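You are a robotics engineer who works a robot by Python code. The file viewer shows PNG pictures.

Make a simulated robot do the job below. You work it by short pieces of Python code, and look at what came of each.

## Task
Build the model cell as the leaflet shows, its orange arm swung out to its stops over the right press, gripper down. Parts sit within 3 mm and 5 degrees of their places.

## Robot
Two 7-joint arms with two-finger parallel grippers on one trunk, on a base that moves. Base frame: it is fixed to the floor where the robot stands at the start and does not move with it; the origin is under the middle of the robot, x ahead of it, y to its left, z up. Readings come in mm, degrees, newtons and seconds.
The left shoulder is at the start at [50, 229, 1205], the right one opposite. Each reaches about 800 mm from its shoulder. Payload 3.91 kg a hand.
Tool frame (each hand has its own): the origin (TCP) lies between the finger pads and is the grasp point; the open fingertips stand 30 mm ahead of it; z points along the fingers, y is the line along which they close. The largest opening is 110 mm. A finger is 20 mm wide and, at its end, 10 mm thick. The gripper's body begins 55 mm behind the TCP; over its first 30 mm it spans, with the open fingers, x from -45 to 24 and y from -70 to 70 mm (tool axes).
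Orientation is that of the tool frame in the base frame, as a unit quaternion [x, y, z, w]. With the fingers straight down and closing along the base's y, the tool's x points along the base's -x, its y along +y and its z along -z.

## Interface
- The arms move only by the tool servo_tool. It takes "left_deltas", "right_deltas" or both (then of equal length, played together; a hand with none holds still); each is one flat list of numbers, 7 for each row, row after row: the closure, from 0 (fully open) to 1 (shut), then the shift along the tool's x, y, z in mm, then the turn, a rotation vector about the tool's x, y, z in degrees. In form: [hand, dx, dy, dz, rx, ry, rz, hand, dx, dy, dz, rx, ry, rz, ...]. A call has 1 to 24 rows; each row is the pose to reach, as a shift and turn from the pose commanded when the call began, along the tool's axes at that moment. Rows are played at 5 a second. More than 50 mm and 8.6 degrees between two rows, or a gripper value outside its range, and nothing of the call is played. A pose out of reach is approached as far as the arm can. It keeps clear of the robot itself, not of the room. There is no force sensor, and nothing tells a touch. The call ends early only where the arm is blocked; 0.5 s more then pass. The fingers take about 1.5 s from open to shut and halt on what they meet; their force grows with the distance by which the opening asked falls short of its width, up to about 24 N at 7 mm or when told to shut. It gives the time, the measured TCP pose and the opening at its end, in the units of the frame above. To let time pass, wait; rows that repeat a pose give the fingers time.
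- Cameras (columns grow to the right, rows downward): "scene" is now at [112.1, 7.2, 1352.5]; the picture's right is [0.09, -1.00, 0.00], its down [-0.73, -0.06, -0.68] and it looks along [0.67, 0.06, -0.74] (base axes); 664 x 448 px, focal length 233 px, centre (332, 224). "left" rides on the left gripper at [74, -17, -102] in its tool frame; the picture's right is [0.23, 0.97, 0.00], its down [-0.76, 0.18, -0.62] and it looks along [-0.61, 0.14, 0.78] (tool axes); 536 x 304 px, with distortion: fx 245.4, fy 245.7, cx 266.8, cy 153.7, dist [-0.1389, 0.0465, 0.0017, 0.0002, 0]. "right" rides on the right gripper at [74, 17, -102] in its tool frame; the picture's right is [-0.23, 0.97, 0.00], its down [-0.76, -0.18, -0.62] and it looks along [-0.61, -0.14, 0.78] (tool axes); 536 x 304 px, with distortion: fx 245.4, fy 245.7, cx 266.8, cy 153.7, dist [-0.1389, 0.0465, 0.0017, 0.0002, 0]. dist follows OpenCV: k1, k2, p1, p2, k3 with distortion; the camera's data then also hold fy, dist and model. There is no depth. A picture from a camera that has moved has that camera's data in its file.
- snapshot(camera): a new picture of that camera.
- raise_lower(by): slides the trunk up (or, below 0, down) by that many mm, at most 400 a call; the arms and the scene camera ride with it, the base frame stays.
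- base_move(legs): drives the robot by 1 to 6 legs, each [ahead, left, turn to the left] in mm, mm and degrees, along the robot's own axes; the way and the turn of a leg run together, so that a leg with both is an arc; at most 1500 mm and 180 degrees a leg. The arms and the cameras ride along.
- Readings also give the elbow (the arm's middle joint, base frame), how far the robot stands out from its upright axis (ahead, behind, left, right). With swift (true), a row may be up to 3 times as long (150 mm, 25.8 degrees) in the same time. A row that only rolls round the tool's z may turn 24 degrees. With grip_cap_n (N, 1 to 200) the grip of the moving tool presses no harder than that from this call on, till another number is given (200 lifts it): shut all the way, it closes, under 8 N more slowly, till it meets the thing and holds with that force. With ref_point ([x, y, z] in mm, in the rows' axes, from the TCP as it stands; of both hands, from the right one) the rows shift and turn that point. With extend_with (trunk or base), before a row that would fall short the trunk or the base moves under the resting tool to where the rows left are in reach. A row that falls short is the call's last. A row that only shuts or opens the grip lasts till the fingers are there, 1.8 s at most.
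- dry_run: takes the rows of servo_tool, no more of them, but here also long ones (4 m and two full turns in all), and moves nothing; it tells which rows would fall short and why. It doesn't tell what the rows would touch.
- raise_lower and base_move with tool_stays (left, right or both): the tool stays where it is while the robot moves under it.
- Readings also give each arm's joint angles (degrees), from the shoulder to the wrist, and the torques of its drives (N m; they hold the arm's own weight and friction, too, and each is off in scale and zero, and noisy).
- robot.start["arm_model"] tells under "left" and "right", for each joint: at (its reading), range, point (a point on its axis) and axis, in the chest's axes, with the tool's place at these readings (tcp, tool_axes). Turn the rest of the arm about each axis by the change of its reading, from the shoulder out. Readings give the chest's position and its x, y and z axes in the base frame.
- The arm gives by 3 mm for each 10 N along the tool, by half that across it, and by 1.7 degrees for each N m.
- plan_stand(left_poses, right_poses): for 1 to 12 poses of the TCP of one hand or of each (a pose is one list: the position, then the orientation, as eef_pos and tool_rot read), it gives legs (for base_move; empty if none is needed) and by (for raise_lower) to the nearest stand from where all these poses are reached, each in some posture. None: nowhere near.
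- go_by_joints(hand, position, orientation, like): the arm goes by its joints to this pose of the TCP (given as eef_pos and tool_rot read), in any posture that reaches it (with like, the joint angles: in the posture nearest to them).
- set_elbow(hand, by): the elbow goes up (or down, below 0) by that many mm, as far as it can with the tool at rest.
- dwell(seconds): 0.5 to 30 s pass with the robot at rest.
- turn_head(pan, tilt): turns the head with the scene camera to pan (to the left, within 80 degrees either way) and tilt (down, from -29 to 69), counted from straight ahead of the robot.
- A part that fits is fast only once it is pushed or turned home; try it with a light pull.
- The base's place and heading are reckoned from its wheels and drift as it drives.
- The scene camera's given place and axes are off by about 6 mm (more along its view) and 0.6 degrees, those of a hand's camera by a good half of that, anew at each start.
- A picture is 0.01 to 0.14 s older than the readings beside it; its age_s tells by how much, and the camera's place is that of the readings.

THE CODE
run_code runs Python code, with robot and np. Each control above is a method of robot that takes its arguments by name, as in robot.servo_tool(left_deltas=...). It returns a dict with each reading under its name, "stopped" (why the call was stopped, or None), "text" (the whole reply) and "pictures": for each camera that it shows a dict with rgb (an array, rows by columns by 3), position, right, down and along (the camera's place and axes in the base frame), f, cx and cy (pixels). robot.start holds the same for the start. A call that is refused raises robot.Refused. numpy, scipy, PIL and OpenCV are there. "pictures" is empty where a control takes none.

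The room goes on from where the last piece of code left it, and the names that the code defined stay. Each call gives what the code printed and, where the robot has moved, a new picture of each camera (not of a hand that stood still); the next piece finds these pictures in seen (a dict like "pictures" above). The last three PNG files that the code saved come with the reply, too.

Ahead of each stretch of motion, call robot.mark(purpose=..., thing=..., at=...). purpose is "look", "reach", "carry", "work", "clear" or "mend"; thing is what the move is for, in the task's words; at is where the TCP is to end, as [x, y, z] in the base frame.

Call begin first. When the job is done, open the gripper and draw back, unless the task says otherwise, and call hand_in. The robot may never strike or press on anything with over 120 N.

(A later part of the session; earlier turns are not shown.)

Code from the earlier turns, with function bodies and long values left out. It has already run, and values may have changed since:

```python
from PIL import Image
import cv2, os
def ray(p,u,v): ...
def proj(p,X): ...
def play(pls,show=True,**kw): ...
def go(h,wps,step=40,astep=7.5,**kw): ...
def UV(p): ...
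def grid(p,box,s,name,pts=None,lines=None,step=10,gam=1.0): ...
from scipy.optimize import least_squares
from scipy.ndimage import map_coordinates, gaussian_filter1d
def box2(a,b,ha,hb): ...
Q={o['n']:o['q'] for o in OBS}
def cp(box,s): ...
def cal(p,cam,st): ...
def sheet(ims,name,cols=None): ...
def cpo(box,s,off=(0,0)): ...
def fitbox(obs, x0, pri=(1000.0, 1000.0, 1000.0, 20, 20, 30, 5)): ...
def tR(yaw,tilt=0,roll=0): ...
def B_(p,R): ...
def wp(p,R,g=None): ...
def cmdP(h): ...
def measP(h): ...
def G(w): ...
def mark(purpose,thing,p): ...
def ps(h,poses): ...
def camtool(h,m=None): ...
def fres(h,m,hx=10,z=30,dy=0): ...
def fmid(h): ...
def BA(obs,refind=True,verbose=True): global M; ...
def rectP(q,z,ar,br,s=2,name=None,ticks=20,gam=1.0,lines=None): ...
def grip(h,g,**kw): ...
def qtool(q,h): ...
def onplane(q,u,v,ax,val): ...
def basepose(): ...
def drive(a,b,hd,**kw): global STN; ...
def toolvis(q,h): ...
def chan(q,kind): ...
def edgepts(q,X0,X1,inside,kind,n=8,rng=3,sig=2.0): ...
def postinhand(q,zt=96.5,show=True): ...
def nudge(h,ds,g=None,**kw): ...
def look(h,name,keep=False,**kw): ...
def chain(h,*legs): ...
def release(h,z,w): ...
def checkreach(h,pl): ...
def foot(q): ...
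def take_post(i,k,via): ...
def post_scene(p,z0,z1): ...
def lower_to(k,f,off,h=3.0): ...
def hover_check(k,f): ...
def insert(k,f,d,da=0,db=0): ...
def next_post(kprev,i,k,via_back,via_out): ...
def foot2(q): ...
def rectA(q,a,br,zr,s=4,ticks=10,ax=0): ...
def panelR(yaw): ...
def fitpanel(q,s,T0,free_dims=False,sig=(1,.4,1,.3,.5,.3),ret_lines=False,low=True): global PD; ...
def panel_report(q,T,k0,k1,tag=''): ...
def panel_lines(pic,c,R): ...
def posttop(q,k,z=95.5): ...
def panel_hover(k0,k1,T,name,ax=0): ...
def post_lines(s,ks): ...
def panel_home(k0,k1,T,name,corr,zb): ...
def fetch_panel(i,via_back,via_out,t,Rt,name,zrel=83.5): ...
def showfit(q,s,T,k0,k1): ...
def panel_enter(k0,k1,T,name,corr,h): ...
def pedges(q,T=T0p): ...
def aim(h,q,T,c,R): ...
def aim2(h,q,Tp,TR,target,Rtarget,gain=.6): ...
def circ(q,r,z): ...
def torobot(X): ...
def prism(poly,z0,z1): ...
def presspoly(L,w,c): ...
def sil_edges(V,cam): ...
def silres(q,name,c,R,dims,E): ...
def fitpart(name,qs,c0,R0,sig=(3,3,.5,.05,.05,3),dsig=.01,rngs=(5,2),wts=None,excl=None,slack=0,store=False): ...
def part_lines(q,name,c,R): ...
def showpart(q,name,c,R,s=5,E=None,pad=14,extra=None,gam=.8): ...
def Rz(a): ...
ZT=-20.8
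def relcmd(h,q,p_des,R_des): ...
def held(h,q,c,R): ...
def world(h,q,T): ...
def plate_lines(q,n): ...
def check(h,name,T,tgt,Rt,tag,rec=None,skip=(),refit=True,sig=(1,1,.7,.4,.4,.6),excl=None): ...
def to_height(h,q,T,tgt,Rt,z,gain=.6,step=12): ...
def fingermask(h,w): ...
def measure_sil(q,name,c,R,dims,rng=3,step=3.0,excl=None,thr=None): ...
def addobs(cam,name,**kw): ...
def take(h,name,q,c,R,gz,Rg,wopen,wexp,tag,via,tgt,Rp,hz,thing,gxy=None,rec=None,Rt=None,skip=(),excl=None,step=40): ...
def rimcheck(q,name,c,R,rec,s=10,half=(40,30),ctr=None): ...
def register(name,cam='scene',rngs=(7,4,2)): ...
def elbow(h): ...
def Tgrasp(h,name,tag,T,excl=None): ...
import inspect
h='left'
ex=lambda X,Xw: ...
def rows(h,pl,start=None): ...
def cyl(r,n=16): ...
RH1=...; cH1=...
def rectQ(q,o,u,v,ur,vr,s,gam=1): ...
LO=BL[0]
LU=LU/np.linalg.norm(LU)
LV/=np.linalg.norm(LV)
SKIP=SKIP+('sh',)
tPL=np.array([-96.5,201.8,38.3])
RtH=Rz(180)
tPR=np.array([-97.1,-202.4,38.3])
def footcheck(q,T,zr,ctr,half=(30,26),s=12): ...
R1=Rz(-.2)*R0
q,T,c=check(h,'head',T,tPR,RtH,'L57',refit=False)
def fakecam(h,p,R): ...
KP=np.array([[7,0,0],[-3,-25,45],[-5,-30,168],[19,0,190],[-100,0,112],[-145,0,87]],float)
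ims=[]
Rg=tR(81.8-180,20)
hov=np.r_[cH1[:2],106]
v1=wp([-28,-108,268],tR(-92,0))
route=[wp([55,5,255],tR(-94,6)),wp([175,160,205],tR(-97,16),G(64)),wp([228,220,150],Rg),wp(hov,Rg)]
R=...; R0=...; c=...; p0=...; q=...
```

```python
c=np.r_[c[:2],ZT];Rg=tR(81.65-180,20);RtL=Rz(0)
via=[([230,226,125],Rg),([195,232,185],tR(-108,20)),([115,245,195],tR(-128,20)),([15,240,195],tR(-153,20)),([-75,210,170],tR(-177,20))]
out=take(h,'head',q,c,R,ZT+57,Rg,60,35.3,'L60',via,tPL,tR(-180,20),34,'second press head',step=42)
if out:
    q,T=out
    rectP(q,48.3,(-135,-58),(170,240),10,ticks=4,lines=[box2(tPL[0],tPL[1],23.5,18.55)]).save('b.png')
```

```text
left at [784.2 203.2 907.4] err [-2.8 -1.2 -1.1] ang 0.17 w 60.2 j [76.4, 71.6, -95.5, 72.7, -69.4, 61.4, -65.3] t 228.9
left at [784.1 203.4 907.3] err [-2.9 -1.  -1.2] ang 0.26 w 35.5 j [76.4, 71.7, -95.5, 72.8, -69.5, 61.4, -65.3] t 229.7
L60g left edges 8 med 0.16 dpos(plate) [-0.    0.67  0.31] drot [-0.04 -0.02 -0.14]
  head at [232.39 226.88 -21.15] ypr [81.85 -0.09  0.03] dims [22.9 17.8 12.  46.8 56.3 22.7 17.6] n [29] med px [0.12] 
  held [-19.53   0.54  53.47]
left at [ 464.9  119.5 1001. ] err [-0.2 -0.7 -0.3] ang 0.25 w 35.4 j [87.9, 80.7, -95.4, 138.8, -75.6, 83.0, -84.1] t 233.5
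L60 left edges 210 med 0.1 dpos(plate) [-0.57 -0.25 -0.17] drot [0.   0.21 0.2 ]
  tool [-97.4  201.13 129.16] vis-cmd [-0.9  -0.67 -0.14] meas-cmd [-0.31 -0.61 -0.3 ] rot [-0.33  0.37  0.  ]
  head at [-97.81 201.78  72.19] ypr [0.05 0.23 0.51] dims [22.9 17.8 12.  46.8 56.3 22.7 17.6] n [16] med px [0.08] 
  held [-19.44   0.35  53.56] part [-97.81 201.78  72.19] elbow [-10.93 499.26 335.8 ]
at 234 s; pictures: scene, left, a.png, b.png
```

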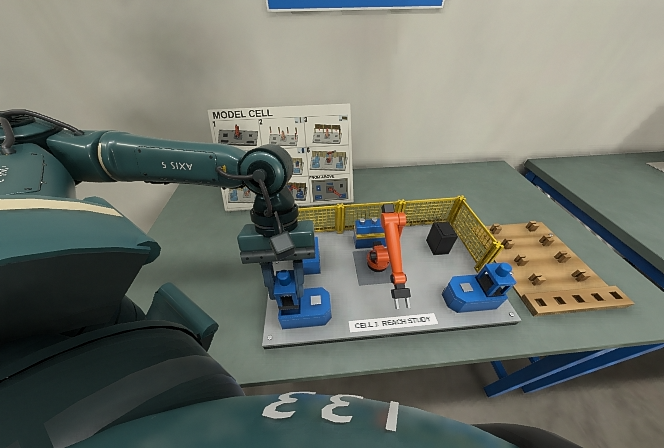

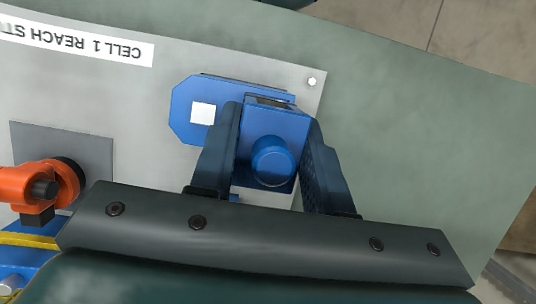

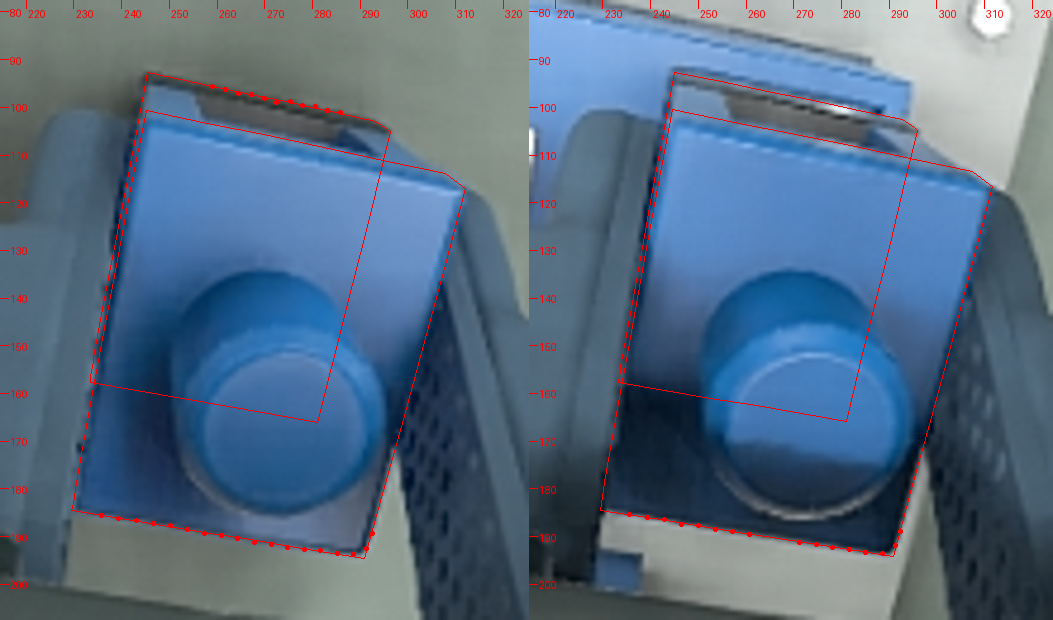

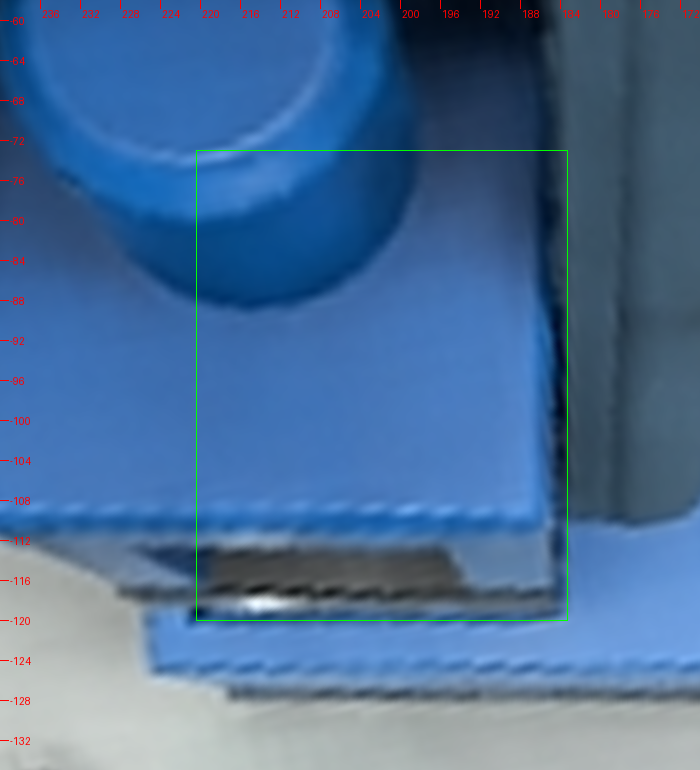

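```python
tPL=np.array([-96.7,202.3,38.3])
to_height(h,q,T,tPL,RtL,13)
q,T,c=check(h,'head',T,tPL,RtL,'L61',refit=False)
footcheck(q,T,48.3,tPL+[-20,0,0],(14,30),16).save('b.png')
```

```text
left at [465.1 121.4 979.7] err [-0.8  0.3 -0.7] ang 0.1 w 35.4 j [84.7, 81.0, -97.3, 138.5, -80.1, 79.7, -85.4] t 234.3
L61 left edges 175 med 0.1 dpos(plate) [-0.08 -0.58 -0.49] drot [0.19 0.09 0.04]
  tool [-96.73 202.28 107.44] vis-cmd [-1.21 -0.35 -0.98] meas-cmd [-0.74  0.39 -0.72] rot [-0.01  0.2   0.02]
  part-target [-0.14  0.02 12.16] rot [ 0.11 -0.08 -0.1 ] elbow [-15.06 501.65 330.8 ] tq [7.24, 0.91, 3.68, 1.91, 0.59, -0.15, -0.01]
Stmp scene edges 183 med 0.14 dpos(plate) [0.63 0.26 0.03] drot [-0.08  0.02 -0.03]
at 234 s; pictures: scene, left, a.png, b.png
```

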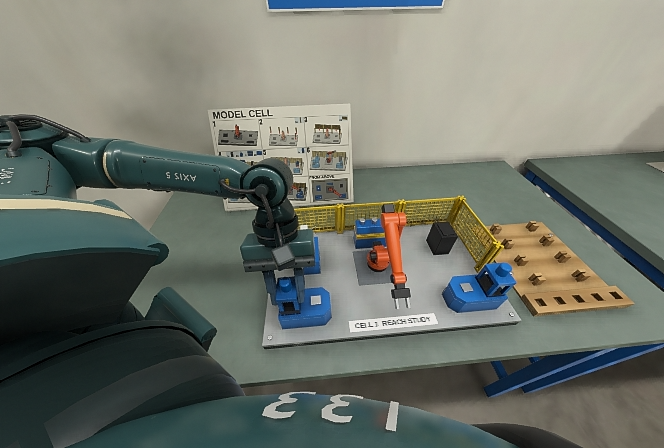

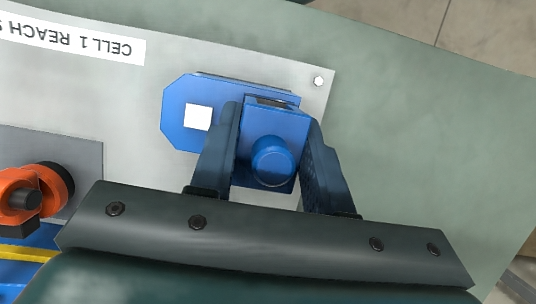

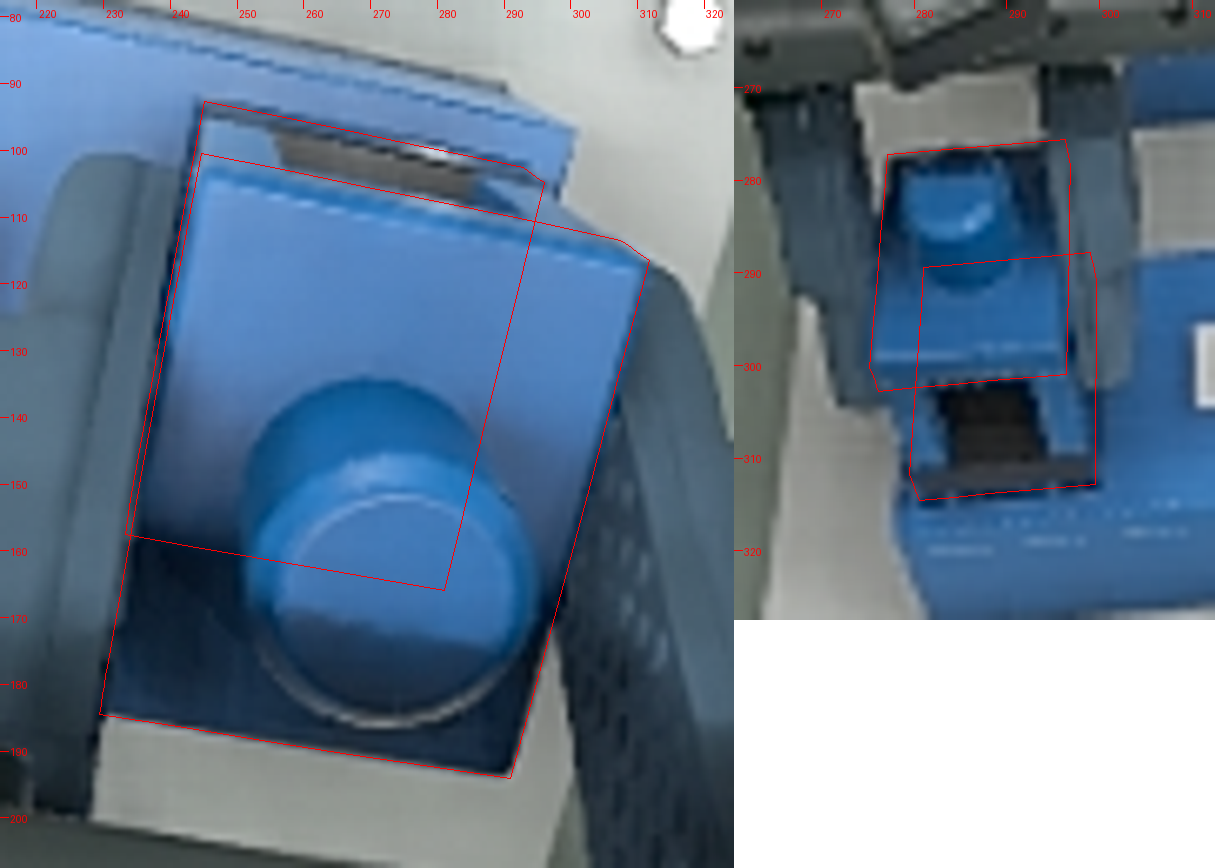

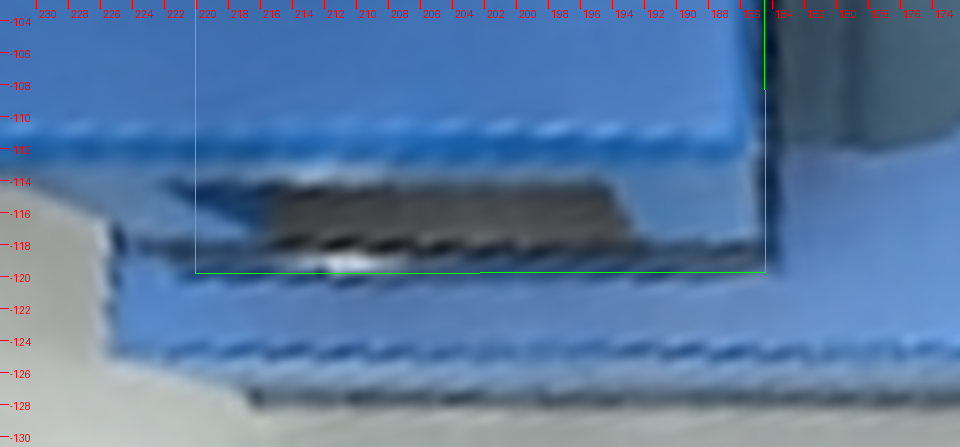

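```python
p0,R0=cmdP(h)
mark('work','second press head',p0+[0,0,-14])
nudge(h,[(.15,0,-d) for d in(1.5,5,9,12,14.7)])
q,T,c=check(h,'head',T,tPL,RtL,'L62',refit=False)
# leaflet close-ups from the way in
A_=rectQ(Q['L54'],LO,LU,LV,(280,430),(0,110),6);B2=rectQ(Q['L59'],LO,LU,LV,(140,290),(0,110),6)
sheet([Image.fromarray(B2),Image.fromarray(A_)],'b.png')
```

```text
left at [465.8 121.5 967.8] err [-0.2  0.3  2.1] ang 0.14 w 35.4 j [82.9, 80.3, -98.3, 137.7, -82.1, 78.2, -85.7] t 235.5
L62 left edges 161 med 0.11 dpos(plate) [-0.29 -1.1  -0.24] drot [ 0.08 -0.    0.02]
  tool [-96.22 201.71  95.16] vis-cmd [-0.85 -0.92  1.44] meas-cmd [-0.19  0.36  2.08] rot [ 0.    0.16 -0.01]
  part-target [ 0.4  -0.55 -0.12] rot [ 0.14 -0.11 -0.1 ] elbow [-11.29 501.15 325.5 ] tq [4.94, 0.01, 2.81, 1.45, -0.24, -0.14, -0.06]
Stmp scene edges 188 med 0.13 dpos(plate) [ 0.87  0.1  -0.24] drot [-0.08  0.02 -0.03]
at 236 s; pictures: scene, left, a.png, b.png
```

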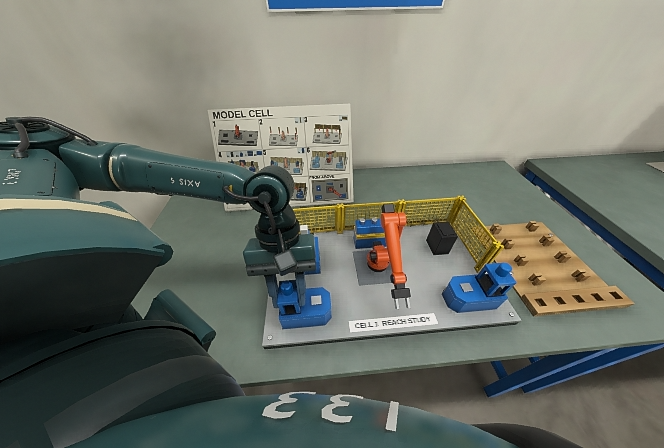

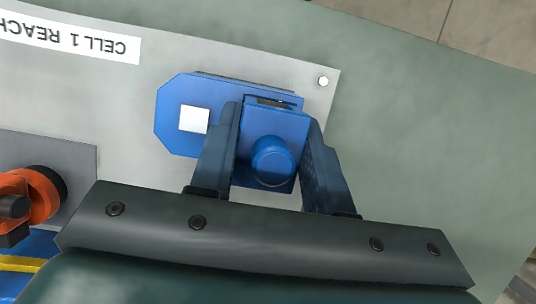

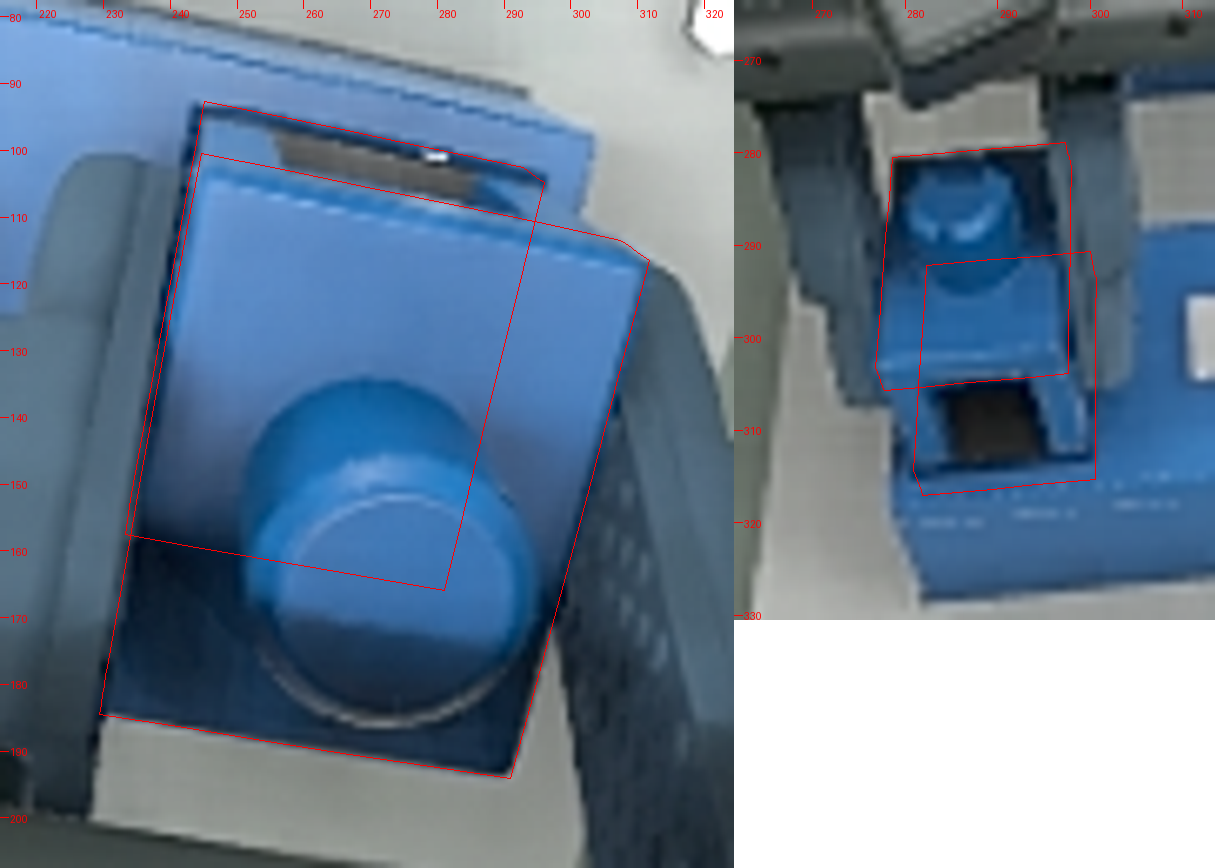

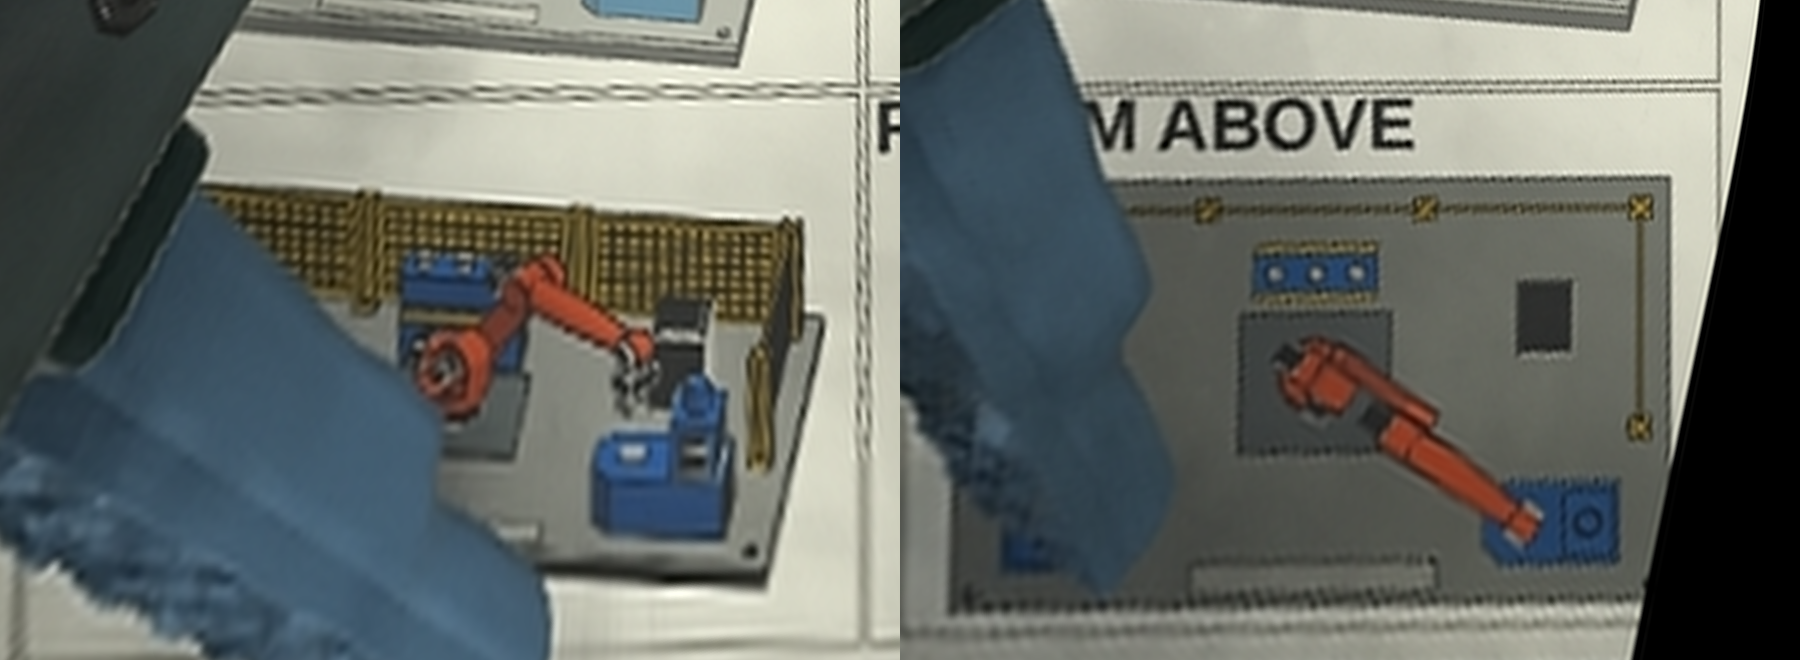

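```python
def ocrop(q,size=640,pad=14,lines=None,pts=None,kp=None,gam=.85):
    u=proj(q,KP if kp is None else kp);H,W_=q['rgb'].shape[:2]
    box=(max(0,int(u[:,0].min())-pad),max(0,int(u[:,1].min())-pad),min(W_,int(u[:,0].max())+pad),min(H,int(u[:,1].max())+pad))
    return grid(q,box,size/max(box[2]-box[0],box[3]-box[1]),None,lines=lines,pts=pts,gam=gam)
sheet([ocrop(Q[n],700,pad=22) for n in('S59','S0','L0','R0')],'a.png',4)
sheet([ocrop(Q[n],640,pad=26) for n in('L4','Rp1','L60','S20')],'b.png',2)
for n in('S59','S0','S20','L0','R0','L4','Rp1','L60'): print(n,Q[n]['position'])
```

```text
S59 [-318.71  136.52  477.13]
S0 [-447.03  150.22  468.4 ]
S20 [-332.29   97.06  468.75]
L0 [-236.48  192.73  361.6 ]
R0 [-313.57  -58.41  397.33]
L4 [-136.17  228.81  382.7 ]
Rp1 [123.36  61.11 313.02]
L60 [-134.98  181.1   251.52]
at 236 s; pictures: a.png, b.png
```

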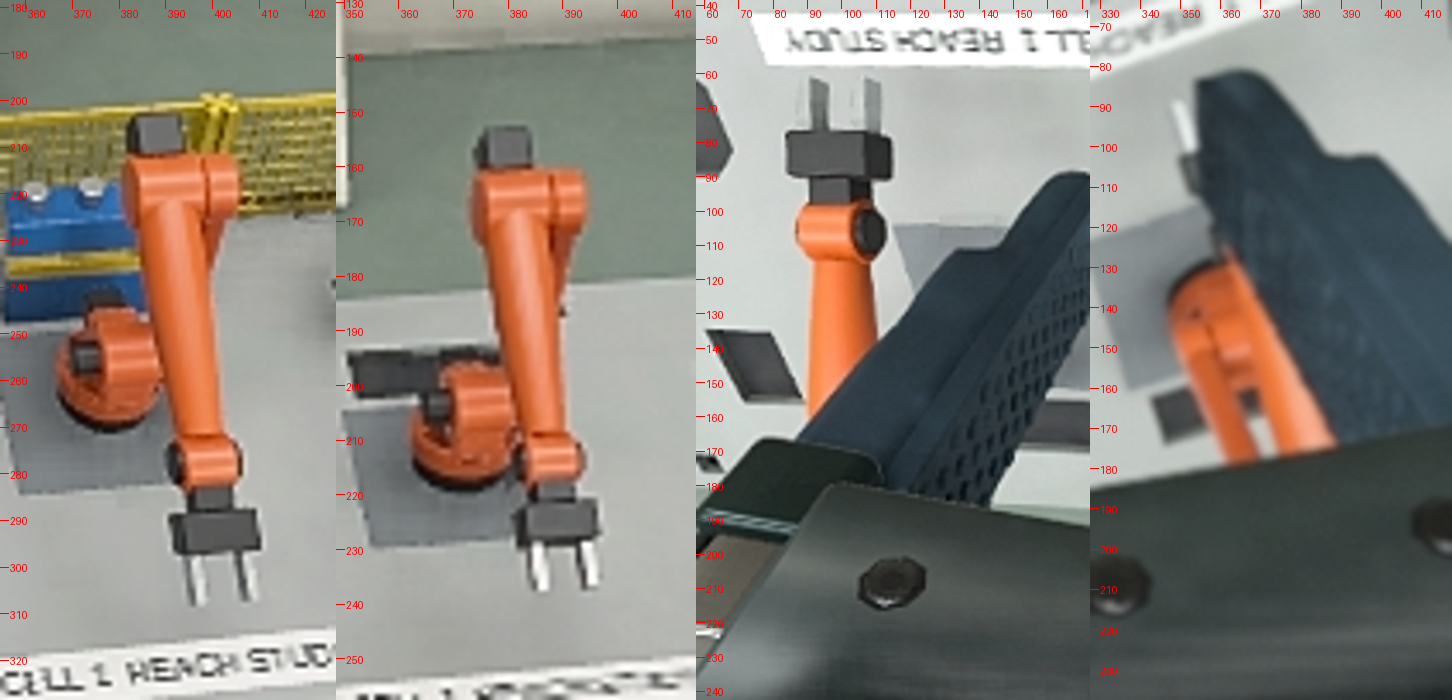

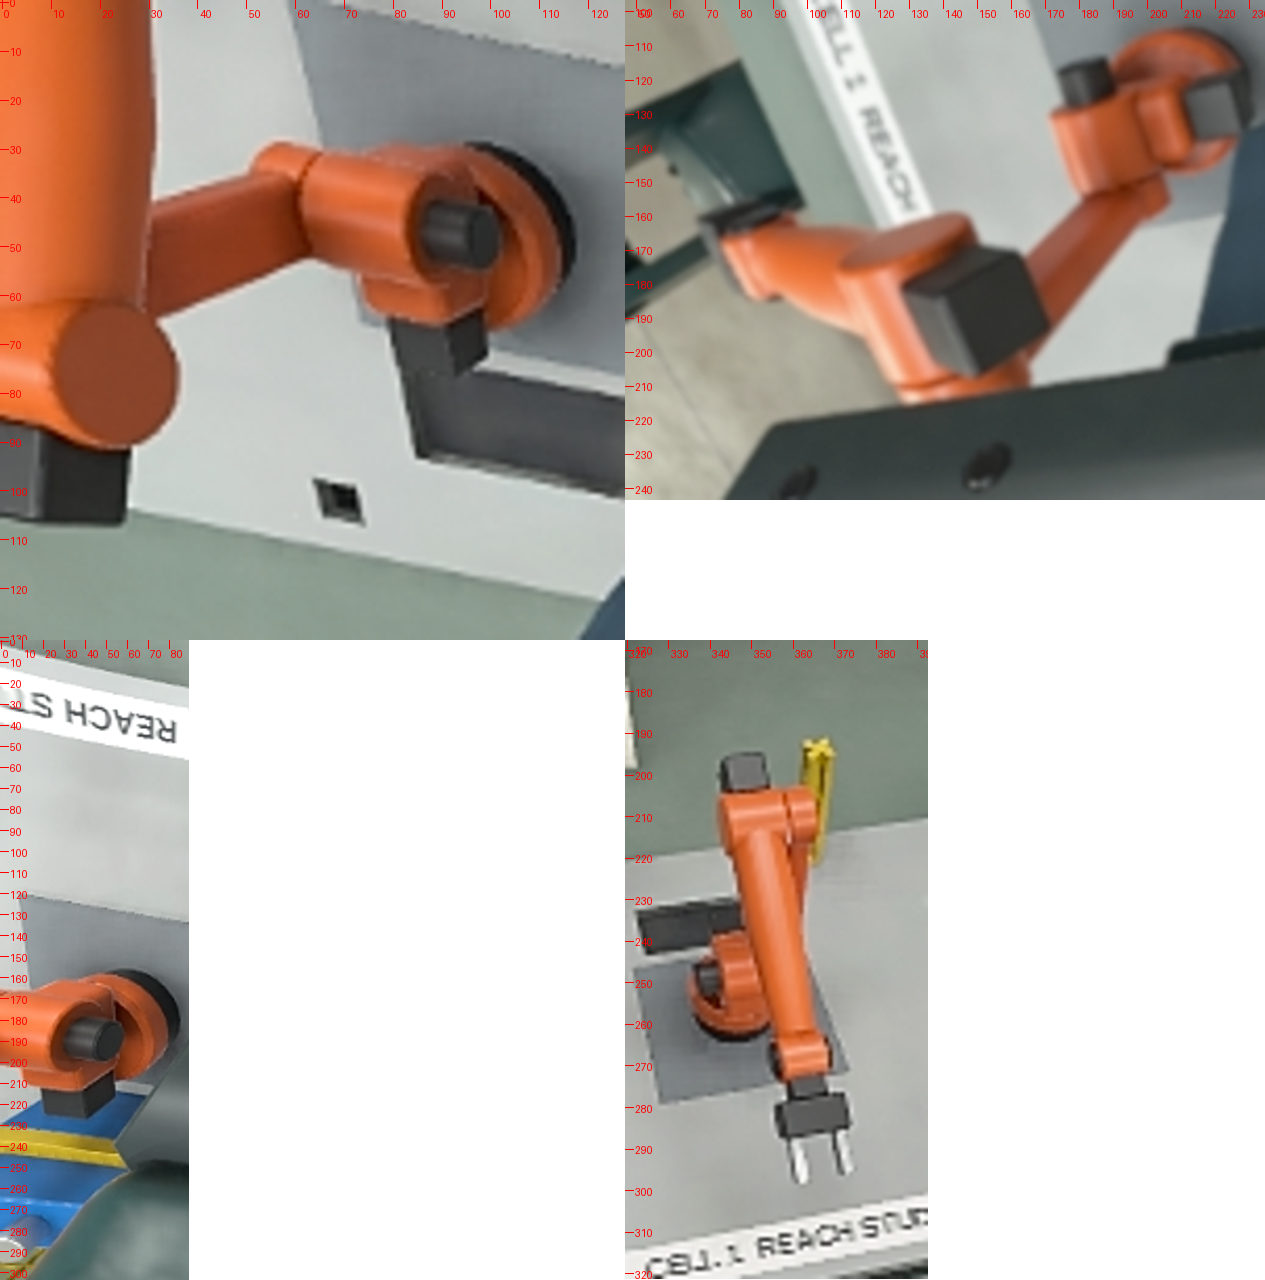

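```python
from scipy.spatial import ConvexHull
from matplotlib.path import Path as MPath
```

```text
Traceback (most recent call last):
  File "code123", line 2, in <module>
    from matplotlib.path import Path as MPath
ModuleNotFoundError: No module named 'matplotlib'
at 236 s; pictures: none, as the robot has not moved
```

```python
def onb(q,u,v,b):
    o,d=ray(q,u,v);return (o+d*(b-o[1])/d[1]).round(1)
for b in(-28,-31,-34): print('elbow R',onb(Q['L58'],228.3,147.5,b),'shoulder R',onb(Q['L58'],237.5,101.5,b))
for b in(12,15,18): print('elbow L',onb(Q['L4'],23.5,76,b),onb(Q['Rp1'],127.5,168,b))
for b in(25,30,35): print('sh motor',onb(Q['L4'],97.5,47.5,b),onb(Q['L60'],52,190,b))
for b in(9,11,13): print('wrist',onb(Q['L58'],305,143.7,-b),onb(Q['L0'],108.3,106.5,b),onb(Q['S59'],390.7,277.8,b))
```

```text
elbow R [ -3.4 -28.  164.4] shoulder R [ -2.7 -28.   57. ]
elbow R [ -3.5 -31.  168.3] shoulder R [ -2.9 -31.   62.9]
elbow R [ -3.7 -34.  172.1] shoulder R [ -3.1 -34.   68.8]
elbow L [ -3.2  12.  163. ] [ -7.3  12.  161. ]
elbow L [ -5.  15. 166.] [  0.7  15.  170.3]
elbow L [ -6.9  18.  169.1] [  8.7  18.  179.5]
sh motor [-4.5 25.  54.2] [-2.4 25.  52.2]
sh motor [-7.8 30.  62.3] [-6.7 30.  58.6]
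sh motor [-11.   35.   70.3] [-10.9  35.   65. ]
wrist [-100.5   -9.   105.9] [-96.9   9.  107.3] [-89.4   9.   95.4]
wrist [-99.5 -11.  108.9] [-98.4  11.  110. ] [-93.   11.  101.4]
wrist [-98.5 -13.  111.8] [-99.9  13.  112.8] [-96.6  13.  107.3]
at 236 s; pictures: none, as the robot has not moved
```

```python
OP=dict(a0=7,b0=0,rb=29,zb=12,rd=27,zd=22,rs=11,zs=58,L1=110,L2=110,Rs=18,ls=15,Re=14,le=15,lo=31,Rw=10,lw=10.5,rf0=12,rf1=8,g0=17,g1=30,gl=16,gh=8,nl=8,nh=6,f1=50,fl=9,m1=30,mh=9,Rso=16,
        th=0,ph=0,fp=-31,gp=-31)
def ring(r,n=28): t=np.arange(n)*2*np.pi/n;return r*np.cos(t),r*np.sin(t)
def ojoints(P):
    """joint points in the arm's plane (radial, height)"""
    S=np.array([P['rs'],P['zs']]);ph,fp,gp=np.radians([P['ph'],P['fp'],P['gp']])
    E=S+P['L1']*np.array([np.sin(ph),np.cos(ph)]);W=E+P['L2']*np.array([np.cos(fp),np.sin(fp)]);return S,E,W
def oworld(P,X):
    """(radial, lateral(+b at start), z) -> plate"""
    X=np.atleast_2d(np.array(X,float));t=np.radians(180+P['th']);er=np.array([np.cos(t),np.sin(t),0]);el=np.array([np.sin(t),-np.cos(t),0])
    return np.array([P['a0'],P['b0'],0])+X[:,:1]*er+X[:,1:2]*el+X[:,2:3]*[0,0,1]
def oprims(P):
    S,E,W=ojoints(P);out={}
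    def cz(r,z0,z1): x,y=ring(r);return np.vstack([np.c_[x,y,x*0+z] for z in(z0,z1)])
    def cl(C,r,l0,l1): x,y=ring(r);return np.vstack([np.c_[C[0]+x,x*0+l,C[1]+y] for l in(l0,l1)])
    def link(C,ang,pts):
        c,s=np.cos(np.radians(ang)),np.sin(np.radians(ang));pts=np.array(pts,float);return np.c_[C[0]+c*pts[:,0]-s*pts[:,2],pts[:,1],C[1]+s*pts[:,0]+c*pts[:,2]]
    bx=lambda x0,x1,l0,l1,hh:[(x,l,z) for x in(x0,x1) for l in(l0,l1) for z in(-hh,hh)]
    out['base']=(cz(P['rb'],0,P['zb']),'d');out['disc']=(cz(P['rd'],P['zb'],P['zd']),'o')
    out['shub']=(cl(S,P['Rs'],-P['ls'],P['ls']),'o');out['shub2']=(cl(S,P['Rso'],-P['lo'],-P['ls']-1),'o')
    out['ehub']=(cl(E,P['Re'],-P['lo'],P['le']),'o');out['whub']=(cl(W,P['Rw'],-P['lw'],P['lw']),'o')
    x,y=ring(1);out['fore']=(link(E,P['fp'],np.vstack([np.c_[x*0+xx,r*x,r*y] for xx,r in((15,P['rf0']),(P['L2']-10,P['rf1']))])),'o')
    out['block']=(link(W,P['gp'],bx(P['g0'],P['g1'],-P['gl'],P['gl'],P['gh'])),'d');out['neck']=(link(W,P['gp'],bx(8,P['g0'],-P['nl'],P['nl'],P['nh'])),'d')
    out['motor']=(link(E,P['fp'],bx(-P['m1'],-10,-P['mh'],P['mh'],P['mh'])),'d')
    out['upper']=(link(S,90-P['ph'],bx(0,P['L1'],-P['lo']+1,-P['ls']-2,11)),'x')
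    out['tur']=(np.array(bx(-38,P['rs'],-16,16,21))+[0,0,42],'x');out['smot']=(cl(S,9,P['ls'],30),'x')
    for k,sg in(('f1',1),('f2',-1)): out[k]=(link(W,P['gp'],bx(P['g1'],P['f1'],sg*(P['fl']-1.5),sg*(P['fl']+1.5),4)),'x')
    return {k:(oworld(P,v),c) for k,(v,c) in out.items()}
def ohulls(q,P):
    H={}
    for k,(V,c) in oprims(P).items():
        d=V-q['position']
        if ((d@q['along'])<.45*np.linalg.norm(d,axis=1)).any(): continue
        u=proj(q,V);H[k]=(u[ConvexHull(u).vertices],c)
    return H
def olines(q,P): return [(np.vstack([u,u[:1]]),'lime' if c!='x' else 'cyan') for u,c in ohulls(q,P).values()]
def omeasure(q,P,rng=2.5,only=None):
    H=ohulls(q,P);img=q['rgb'].astype(np.float32);Hh,Wd=img.shape[:2];fm=q.get('fmask');out=[]
    org=img[...,0]-img[...,2];gy=img.mean(2);val=lambda im,x:map_coordinates(im,[[x[1]],[x[0]]],order=1,mode='nearest')[0]
    for k,(u,c) in H.items():
        if c=='x' or (only and k not in only): continue
        g=org if c=='o' else -gy;L=np.linalg.norm(np.roll(u,-1,0)-u,axis=1);cum=np.r_[0,np.cumsum(L)]
        for s_ in np.arange(.7,cum[-1],1.6):
            i=np.searchsorted(cum,s_)-1;tg=(u[(i+1)%len(u)]-u[i])/L[i];p0=u[i]+tg*(s_-cum[i]);nn=np.array([tg[1],-tg[0]])
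            if len(oprims.n[k])==0 and min(s_-cum[i],cum[i+1]-s_)<1.5: continue
            if not(4<p0[0]<Wd-5 and 4<p0[1]<Hh-5) or (fm is not None and fm[int(p0[1]),int(p0[0])]): continue
            if any(cv2.pointPolygonTest(v.astype(np.float32),tuple(map(float,p0+nn*1.0)),True)>-.7 for kk,(v,_) in H.items() if kk!=k): continue
            ss=np.arange(-rng-3,rng+3.01,.25)
            pr=np.mean([map_coordinates(g,(p0+np.outer(ss,nn)+tg*e).T[::-1],order=1,mode='nearest') for e in(-.5,0,.5)],0)
            gr=-gaussian_filter1d(pr,2.0,order=1)*4;cc=np.where(abs(ss)<=rng)[0];jj=cc[np.argmax(gr[cc])]
            if jj in(cc[0],cc[-1]) or gr[jj]<14: continue
            den=gr[jj-1]-2*gr[jj]+gr[jj+1];e=p0+nn*(ss[jj]+(.125*(gr[jj-1]-gr[jj+1])/den if den<0 else 0))
            if c=='o' and (val(org,e-2*nn)<55 or val(org,e+2.5*nn)>30): continue
            if c=='d' and (val(gy,e-1.5*nn)>110 or abs(val(org,e-1.5*nn))>25 or val(org,e+2*nn)>40): continue
            out.append((k,e,nn))
    return out
oprims.n={k:([] if len(v)==8 else [1]) for k,(v,c) in oprims(OP).items()}
def ofit(qs,P0,free,sig,rngs=(4,2.5,1.5),slack=.7,only=None,verbose=True):
    P=dict(P0);n=len(free);x=np.zeros(n+3*len(qs));sg=np.array([sig.get(k,sig['_']) for k in free])
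    def mk(x): P=dict(P0);P.update({k:P0[k]+v for k,v in zip(free,x)});return P
    def sh(q,d): o=dict(q);o['position']=q['position']+d;return o
    for rg in rngs:
        Es=[omeasure(sh(q,x[n+3*i:][:3]),mk(x),rg,only) for i,q in enumerate(qs)]
        Gs=[{k:(np.array([e for kk,e,_ in E if kk==k]),np.array([m for kk,_,m in E if kk==k])) for k in set(e[0] for e in E)} for E in Es]
        def f(x,det=False):
            Pr=oprims(mk(x));r=[]
            for i,(q,G_) in enumerate(zip(qs,Gs)):
                o=sh(q,x[n+3*i:][:3]);r.append(np.concatenate([(proj(o,Pr[k][0])@N.T).max(0)-(e*N).sum(1) for k,(e,N) in G_.items()]+[np.zeros(0)]))
            if det: return r
            r=np.concatenate(r)/.35;r=np.sign(r)*np.sqrt(2*(np.sqrt(1+r*r)-1));return np.r_[r*.6,x[:n]/sg,x[n:]/slack]
        so=least_squares(f,x);x=so.x
    P=mk(x);sd=np.sqrt(np.diag(np.linalg.inv(so.jac.T@so.jac)))
    if verbose:
        print(' '.join(f'{k}={P[k]:.1f}({s:.1f})' for k,s in zip(free,sd)));print('n',[len(E) for E in Es],'med',[round(float(np.median(abs(r))),2) if len(r) else None for r in f(x,True)],'slide',x[n:].round(1))
    ofit.Es=Es;return P
sheet([ocrop(Q[n],700,pad=22,lines=olines(Q[n],OP)) for n in('S59','L0','L4')],'a.png',3)
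ocrop(Q['L58'],1000,pad=22,lines=olines(Q['L58'],OP)).save('b.png')
```

```text
at 236 s; pictures: a.png, b.png
```

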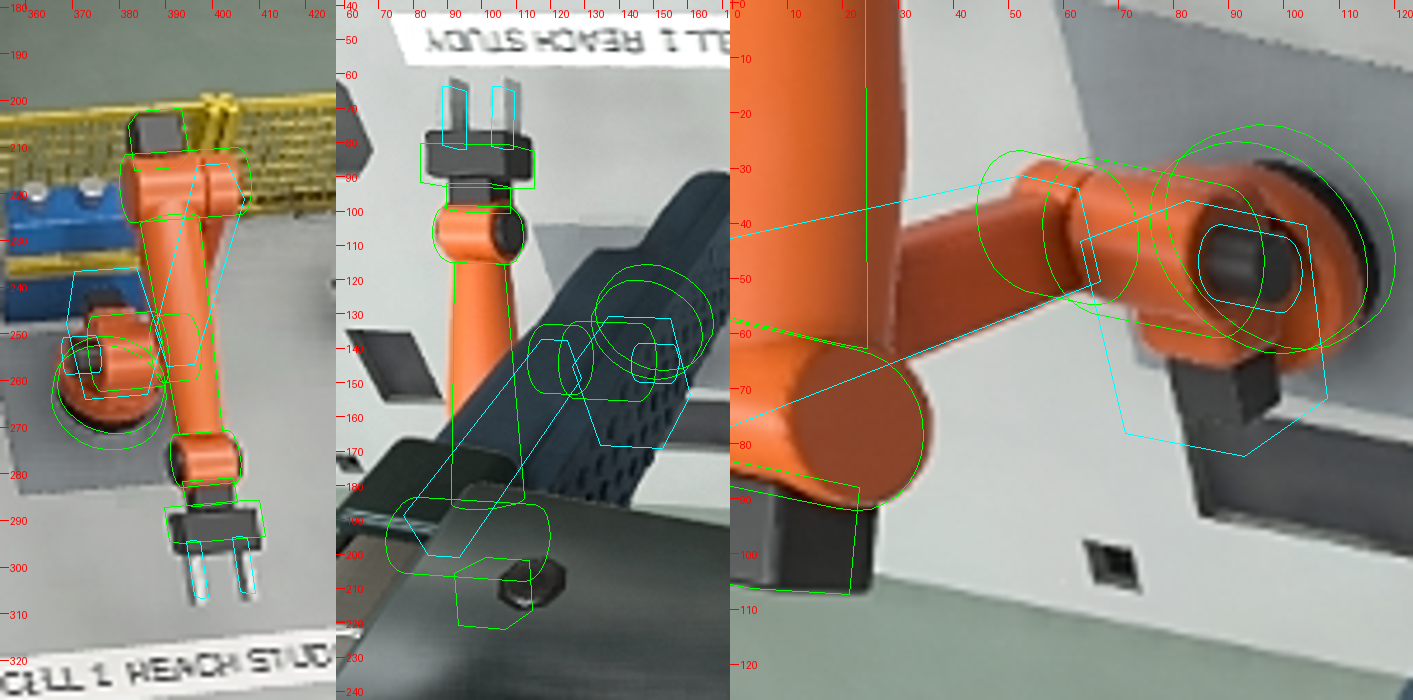

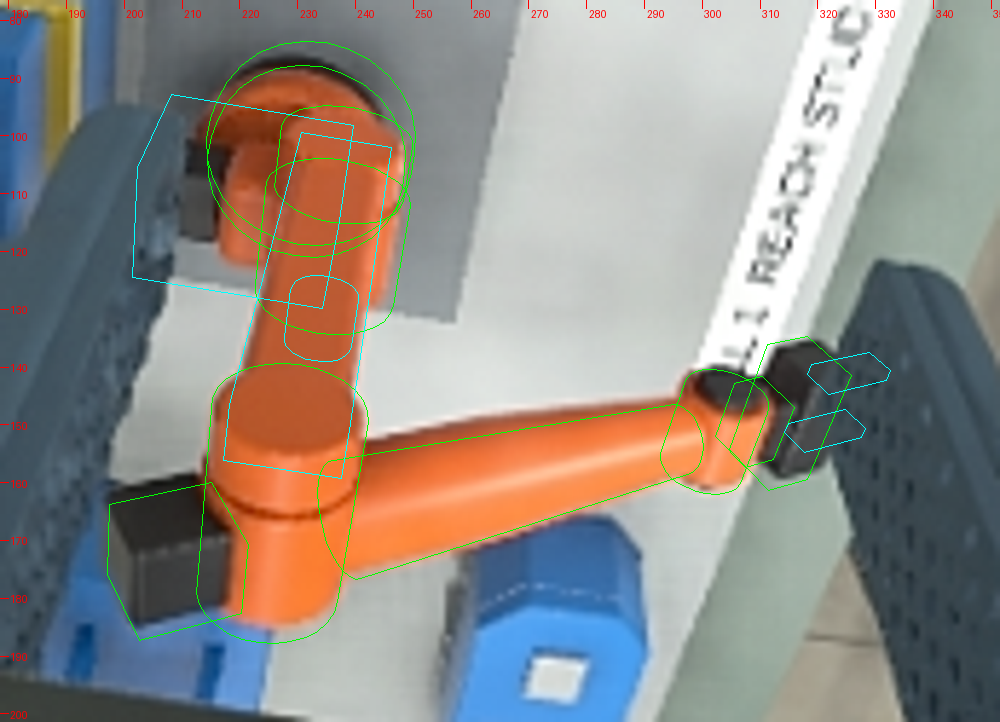

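```python
src=inspect.getsource(oprims).replace("((15,P['rf0']),(P['L2']-10,P['rf1']))","((15,P['rf0']),(P['xm'],P['rfm']),(P['L2']-10,P['rf1']))").replace("bx(-38,P['rs'],-16,16,21))+[0,0,42]","bx(-33,P['rs'],-13,13,18))+[0,0,42]")
_n=oprims.n;exec(src);oprims.n=_n
OP.update(xm=55,rfm=11.5,rb=24,rd=24,g0=20,g1=33,gl=14,gh=6,le=13.5,lo=29.5,Re=13,Rs=16,Rso=14,f1=53,fl=8)
names=['L58','S59','S20','S0','S31','L0','L4','Rp1','Rp1h','L60','L61','L51','L52','L47','L48']
qs=[Q[n] for n in names]
free=[k for k in OP if k not in('f1','fl','ls')]
OP1=ofit(qs,OP,free,{'_':3,'xm':8},rngs=(3,2,1.5))
sheet([ocrop(Q[n],700,pad=22,lines=olines(Q[n],OP1)) for n in('S59','L0','L4')],'a.png',3)
ocrop(Q['L58'],1000,pad=22,lines=olines(Q['L58'],OP1),pts=[e for _,e,_ in ofit.Es[0]]).save('b.png')
```

```text
a0=11.6(0.2) b0=-0.0(0.2) rb=24.6(0.1) zb=16.1(0.5) rd=27.0(0.1) zd=25.4(0.5) rs=15.1(0.1) zs=54.1(0.2) L1=109.9(0.2) L2=109.2(0.4) Rs=15.5(0.2) Re=14.3(0.1) le=13.5(0.1) lo=28.0(0.1) Rw=11.0(0.1) lw=8.9(0.2) rf0=12.6(0.7) rf1=8.0(3.0) g0=18.9(0.5) g1=34.2(0.4) gl=14.4(0.2) gh=8.2(0.2) nl=7.4(0.6) nh=6.7(1.0) m1=31.9(0.2) mh=9.2(0.1) Rso=14.6(0.1) th=0.0(0.1) ph=0.1(0.1) fp=-29.9(0.1) gp=-31.9(0.4) xm=54.3(1.0) rfm=12.6(0.1)
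n [171, 77, 88, 87, 62, 91, 118, 142, 141, 37, 25, 61, 59, 83, 78] med [0.14, 0.14, 0.24, 0.24, 0.26, 0.21, 0.13, 0.2, 0.21, 0.12, 0.13, 0.13, 0.24, 0.1, 0.15] slide [ 0.2 -0.7 -0.2 -0.3 -0.  -0.4 -0.3  0.4 -0.5 -0.6  0.5 -0.7 -0.4  0.4 -0.5 -0.3  0.3 -0.1 -0.5  0.5  0.4  0.5 -0.  -0.3  0.2 -0.  -0.5 -0.1  0.3 -0.2 -0.
  0.1 -0.1  0.4 -0.5 -0.1  0.8 -0.5  0.1  0.  -0.3 -0.6  0.1 -0.4 -0.8]
at 236 s; pictures: a.png, b.png
```

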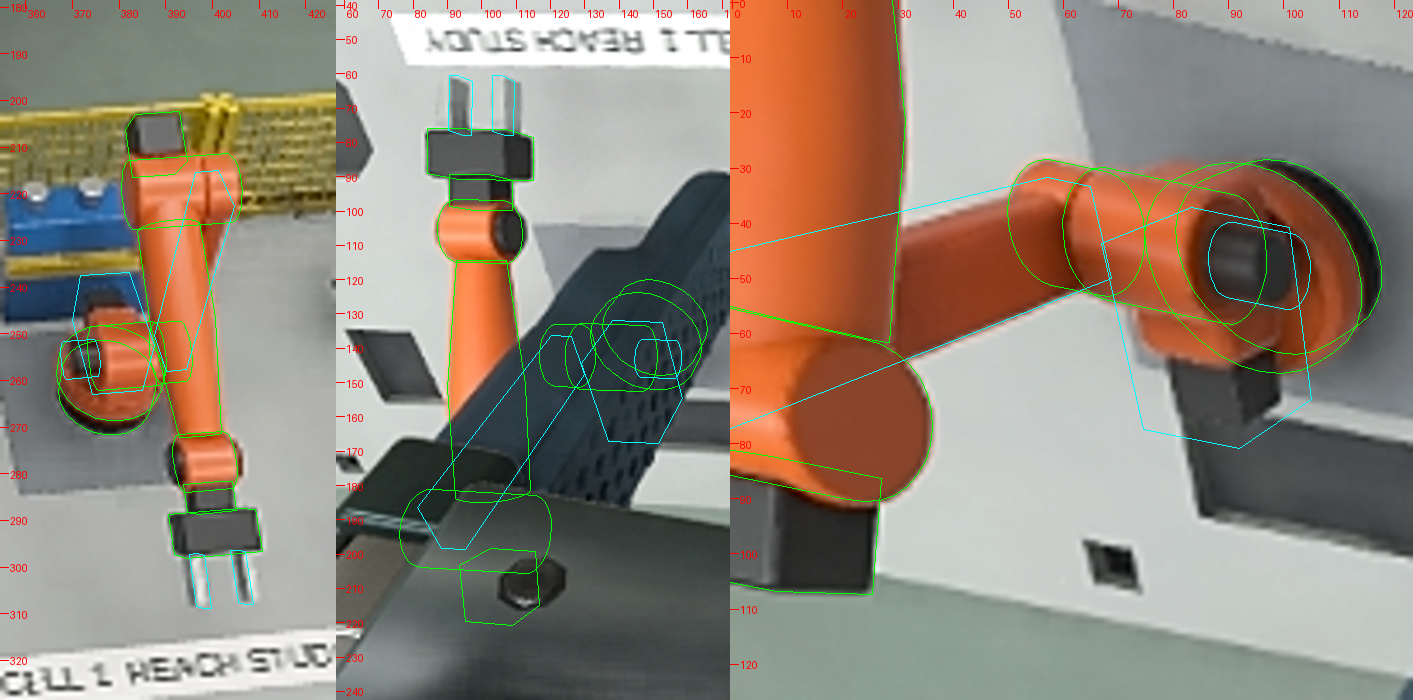

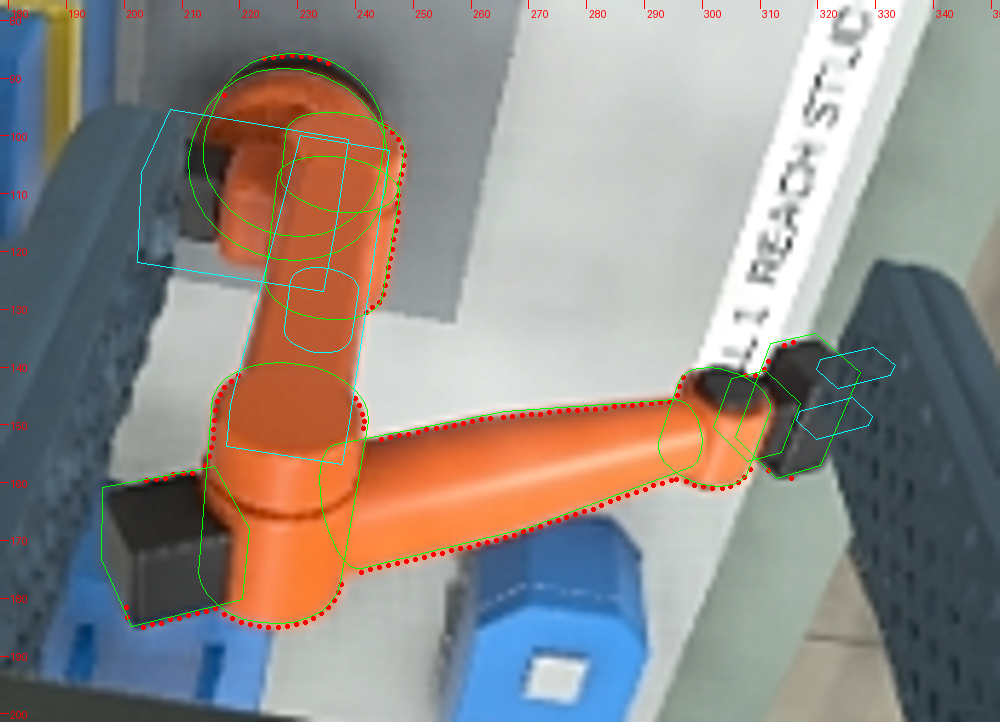

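```python
OP=dict(OP1);OP.update(a0=11.5,b0=0,rs=15,zs=54,L1=110,L2=110,th=0,ph=0,fp=-30,gp=-30,g0=18.6,g1=33.6,gh=7.8,gl=14.3,f1=53,fl=8.3)
I6=rectQ(Q['L54'],LO,LU,LV,(280,430),(85,185),8);I5=rectQ(Q['L59'],LO,LU,LV,(140,290),(0,100),8)
def tick(a,name):
    grid({'rgb':a},(0,0,a.shape[1],a.shape[0]),1,name,step=50)
tick(I6,'a.png');tick(I5,'b.png')
```

```text
at 236 s; pictures: a.png, b.png
```

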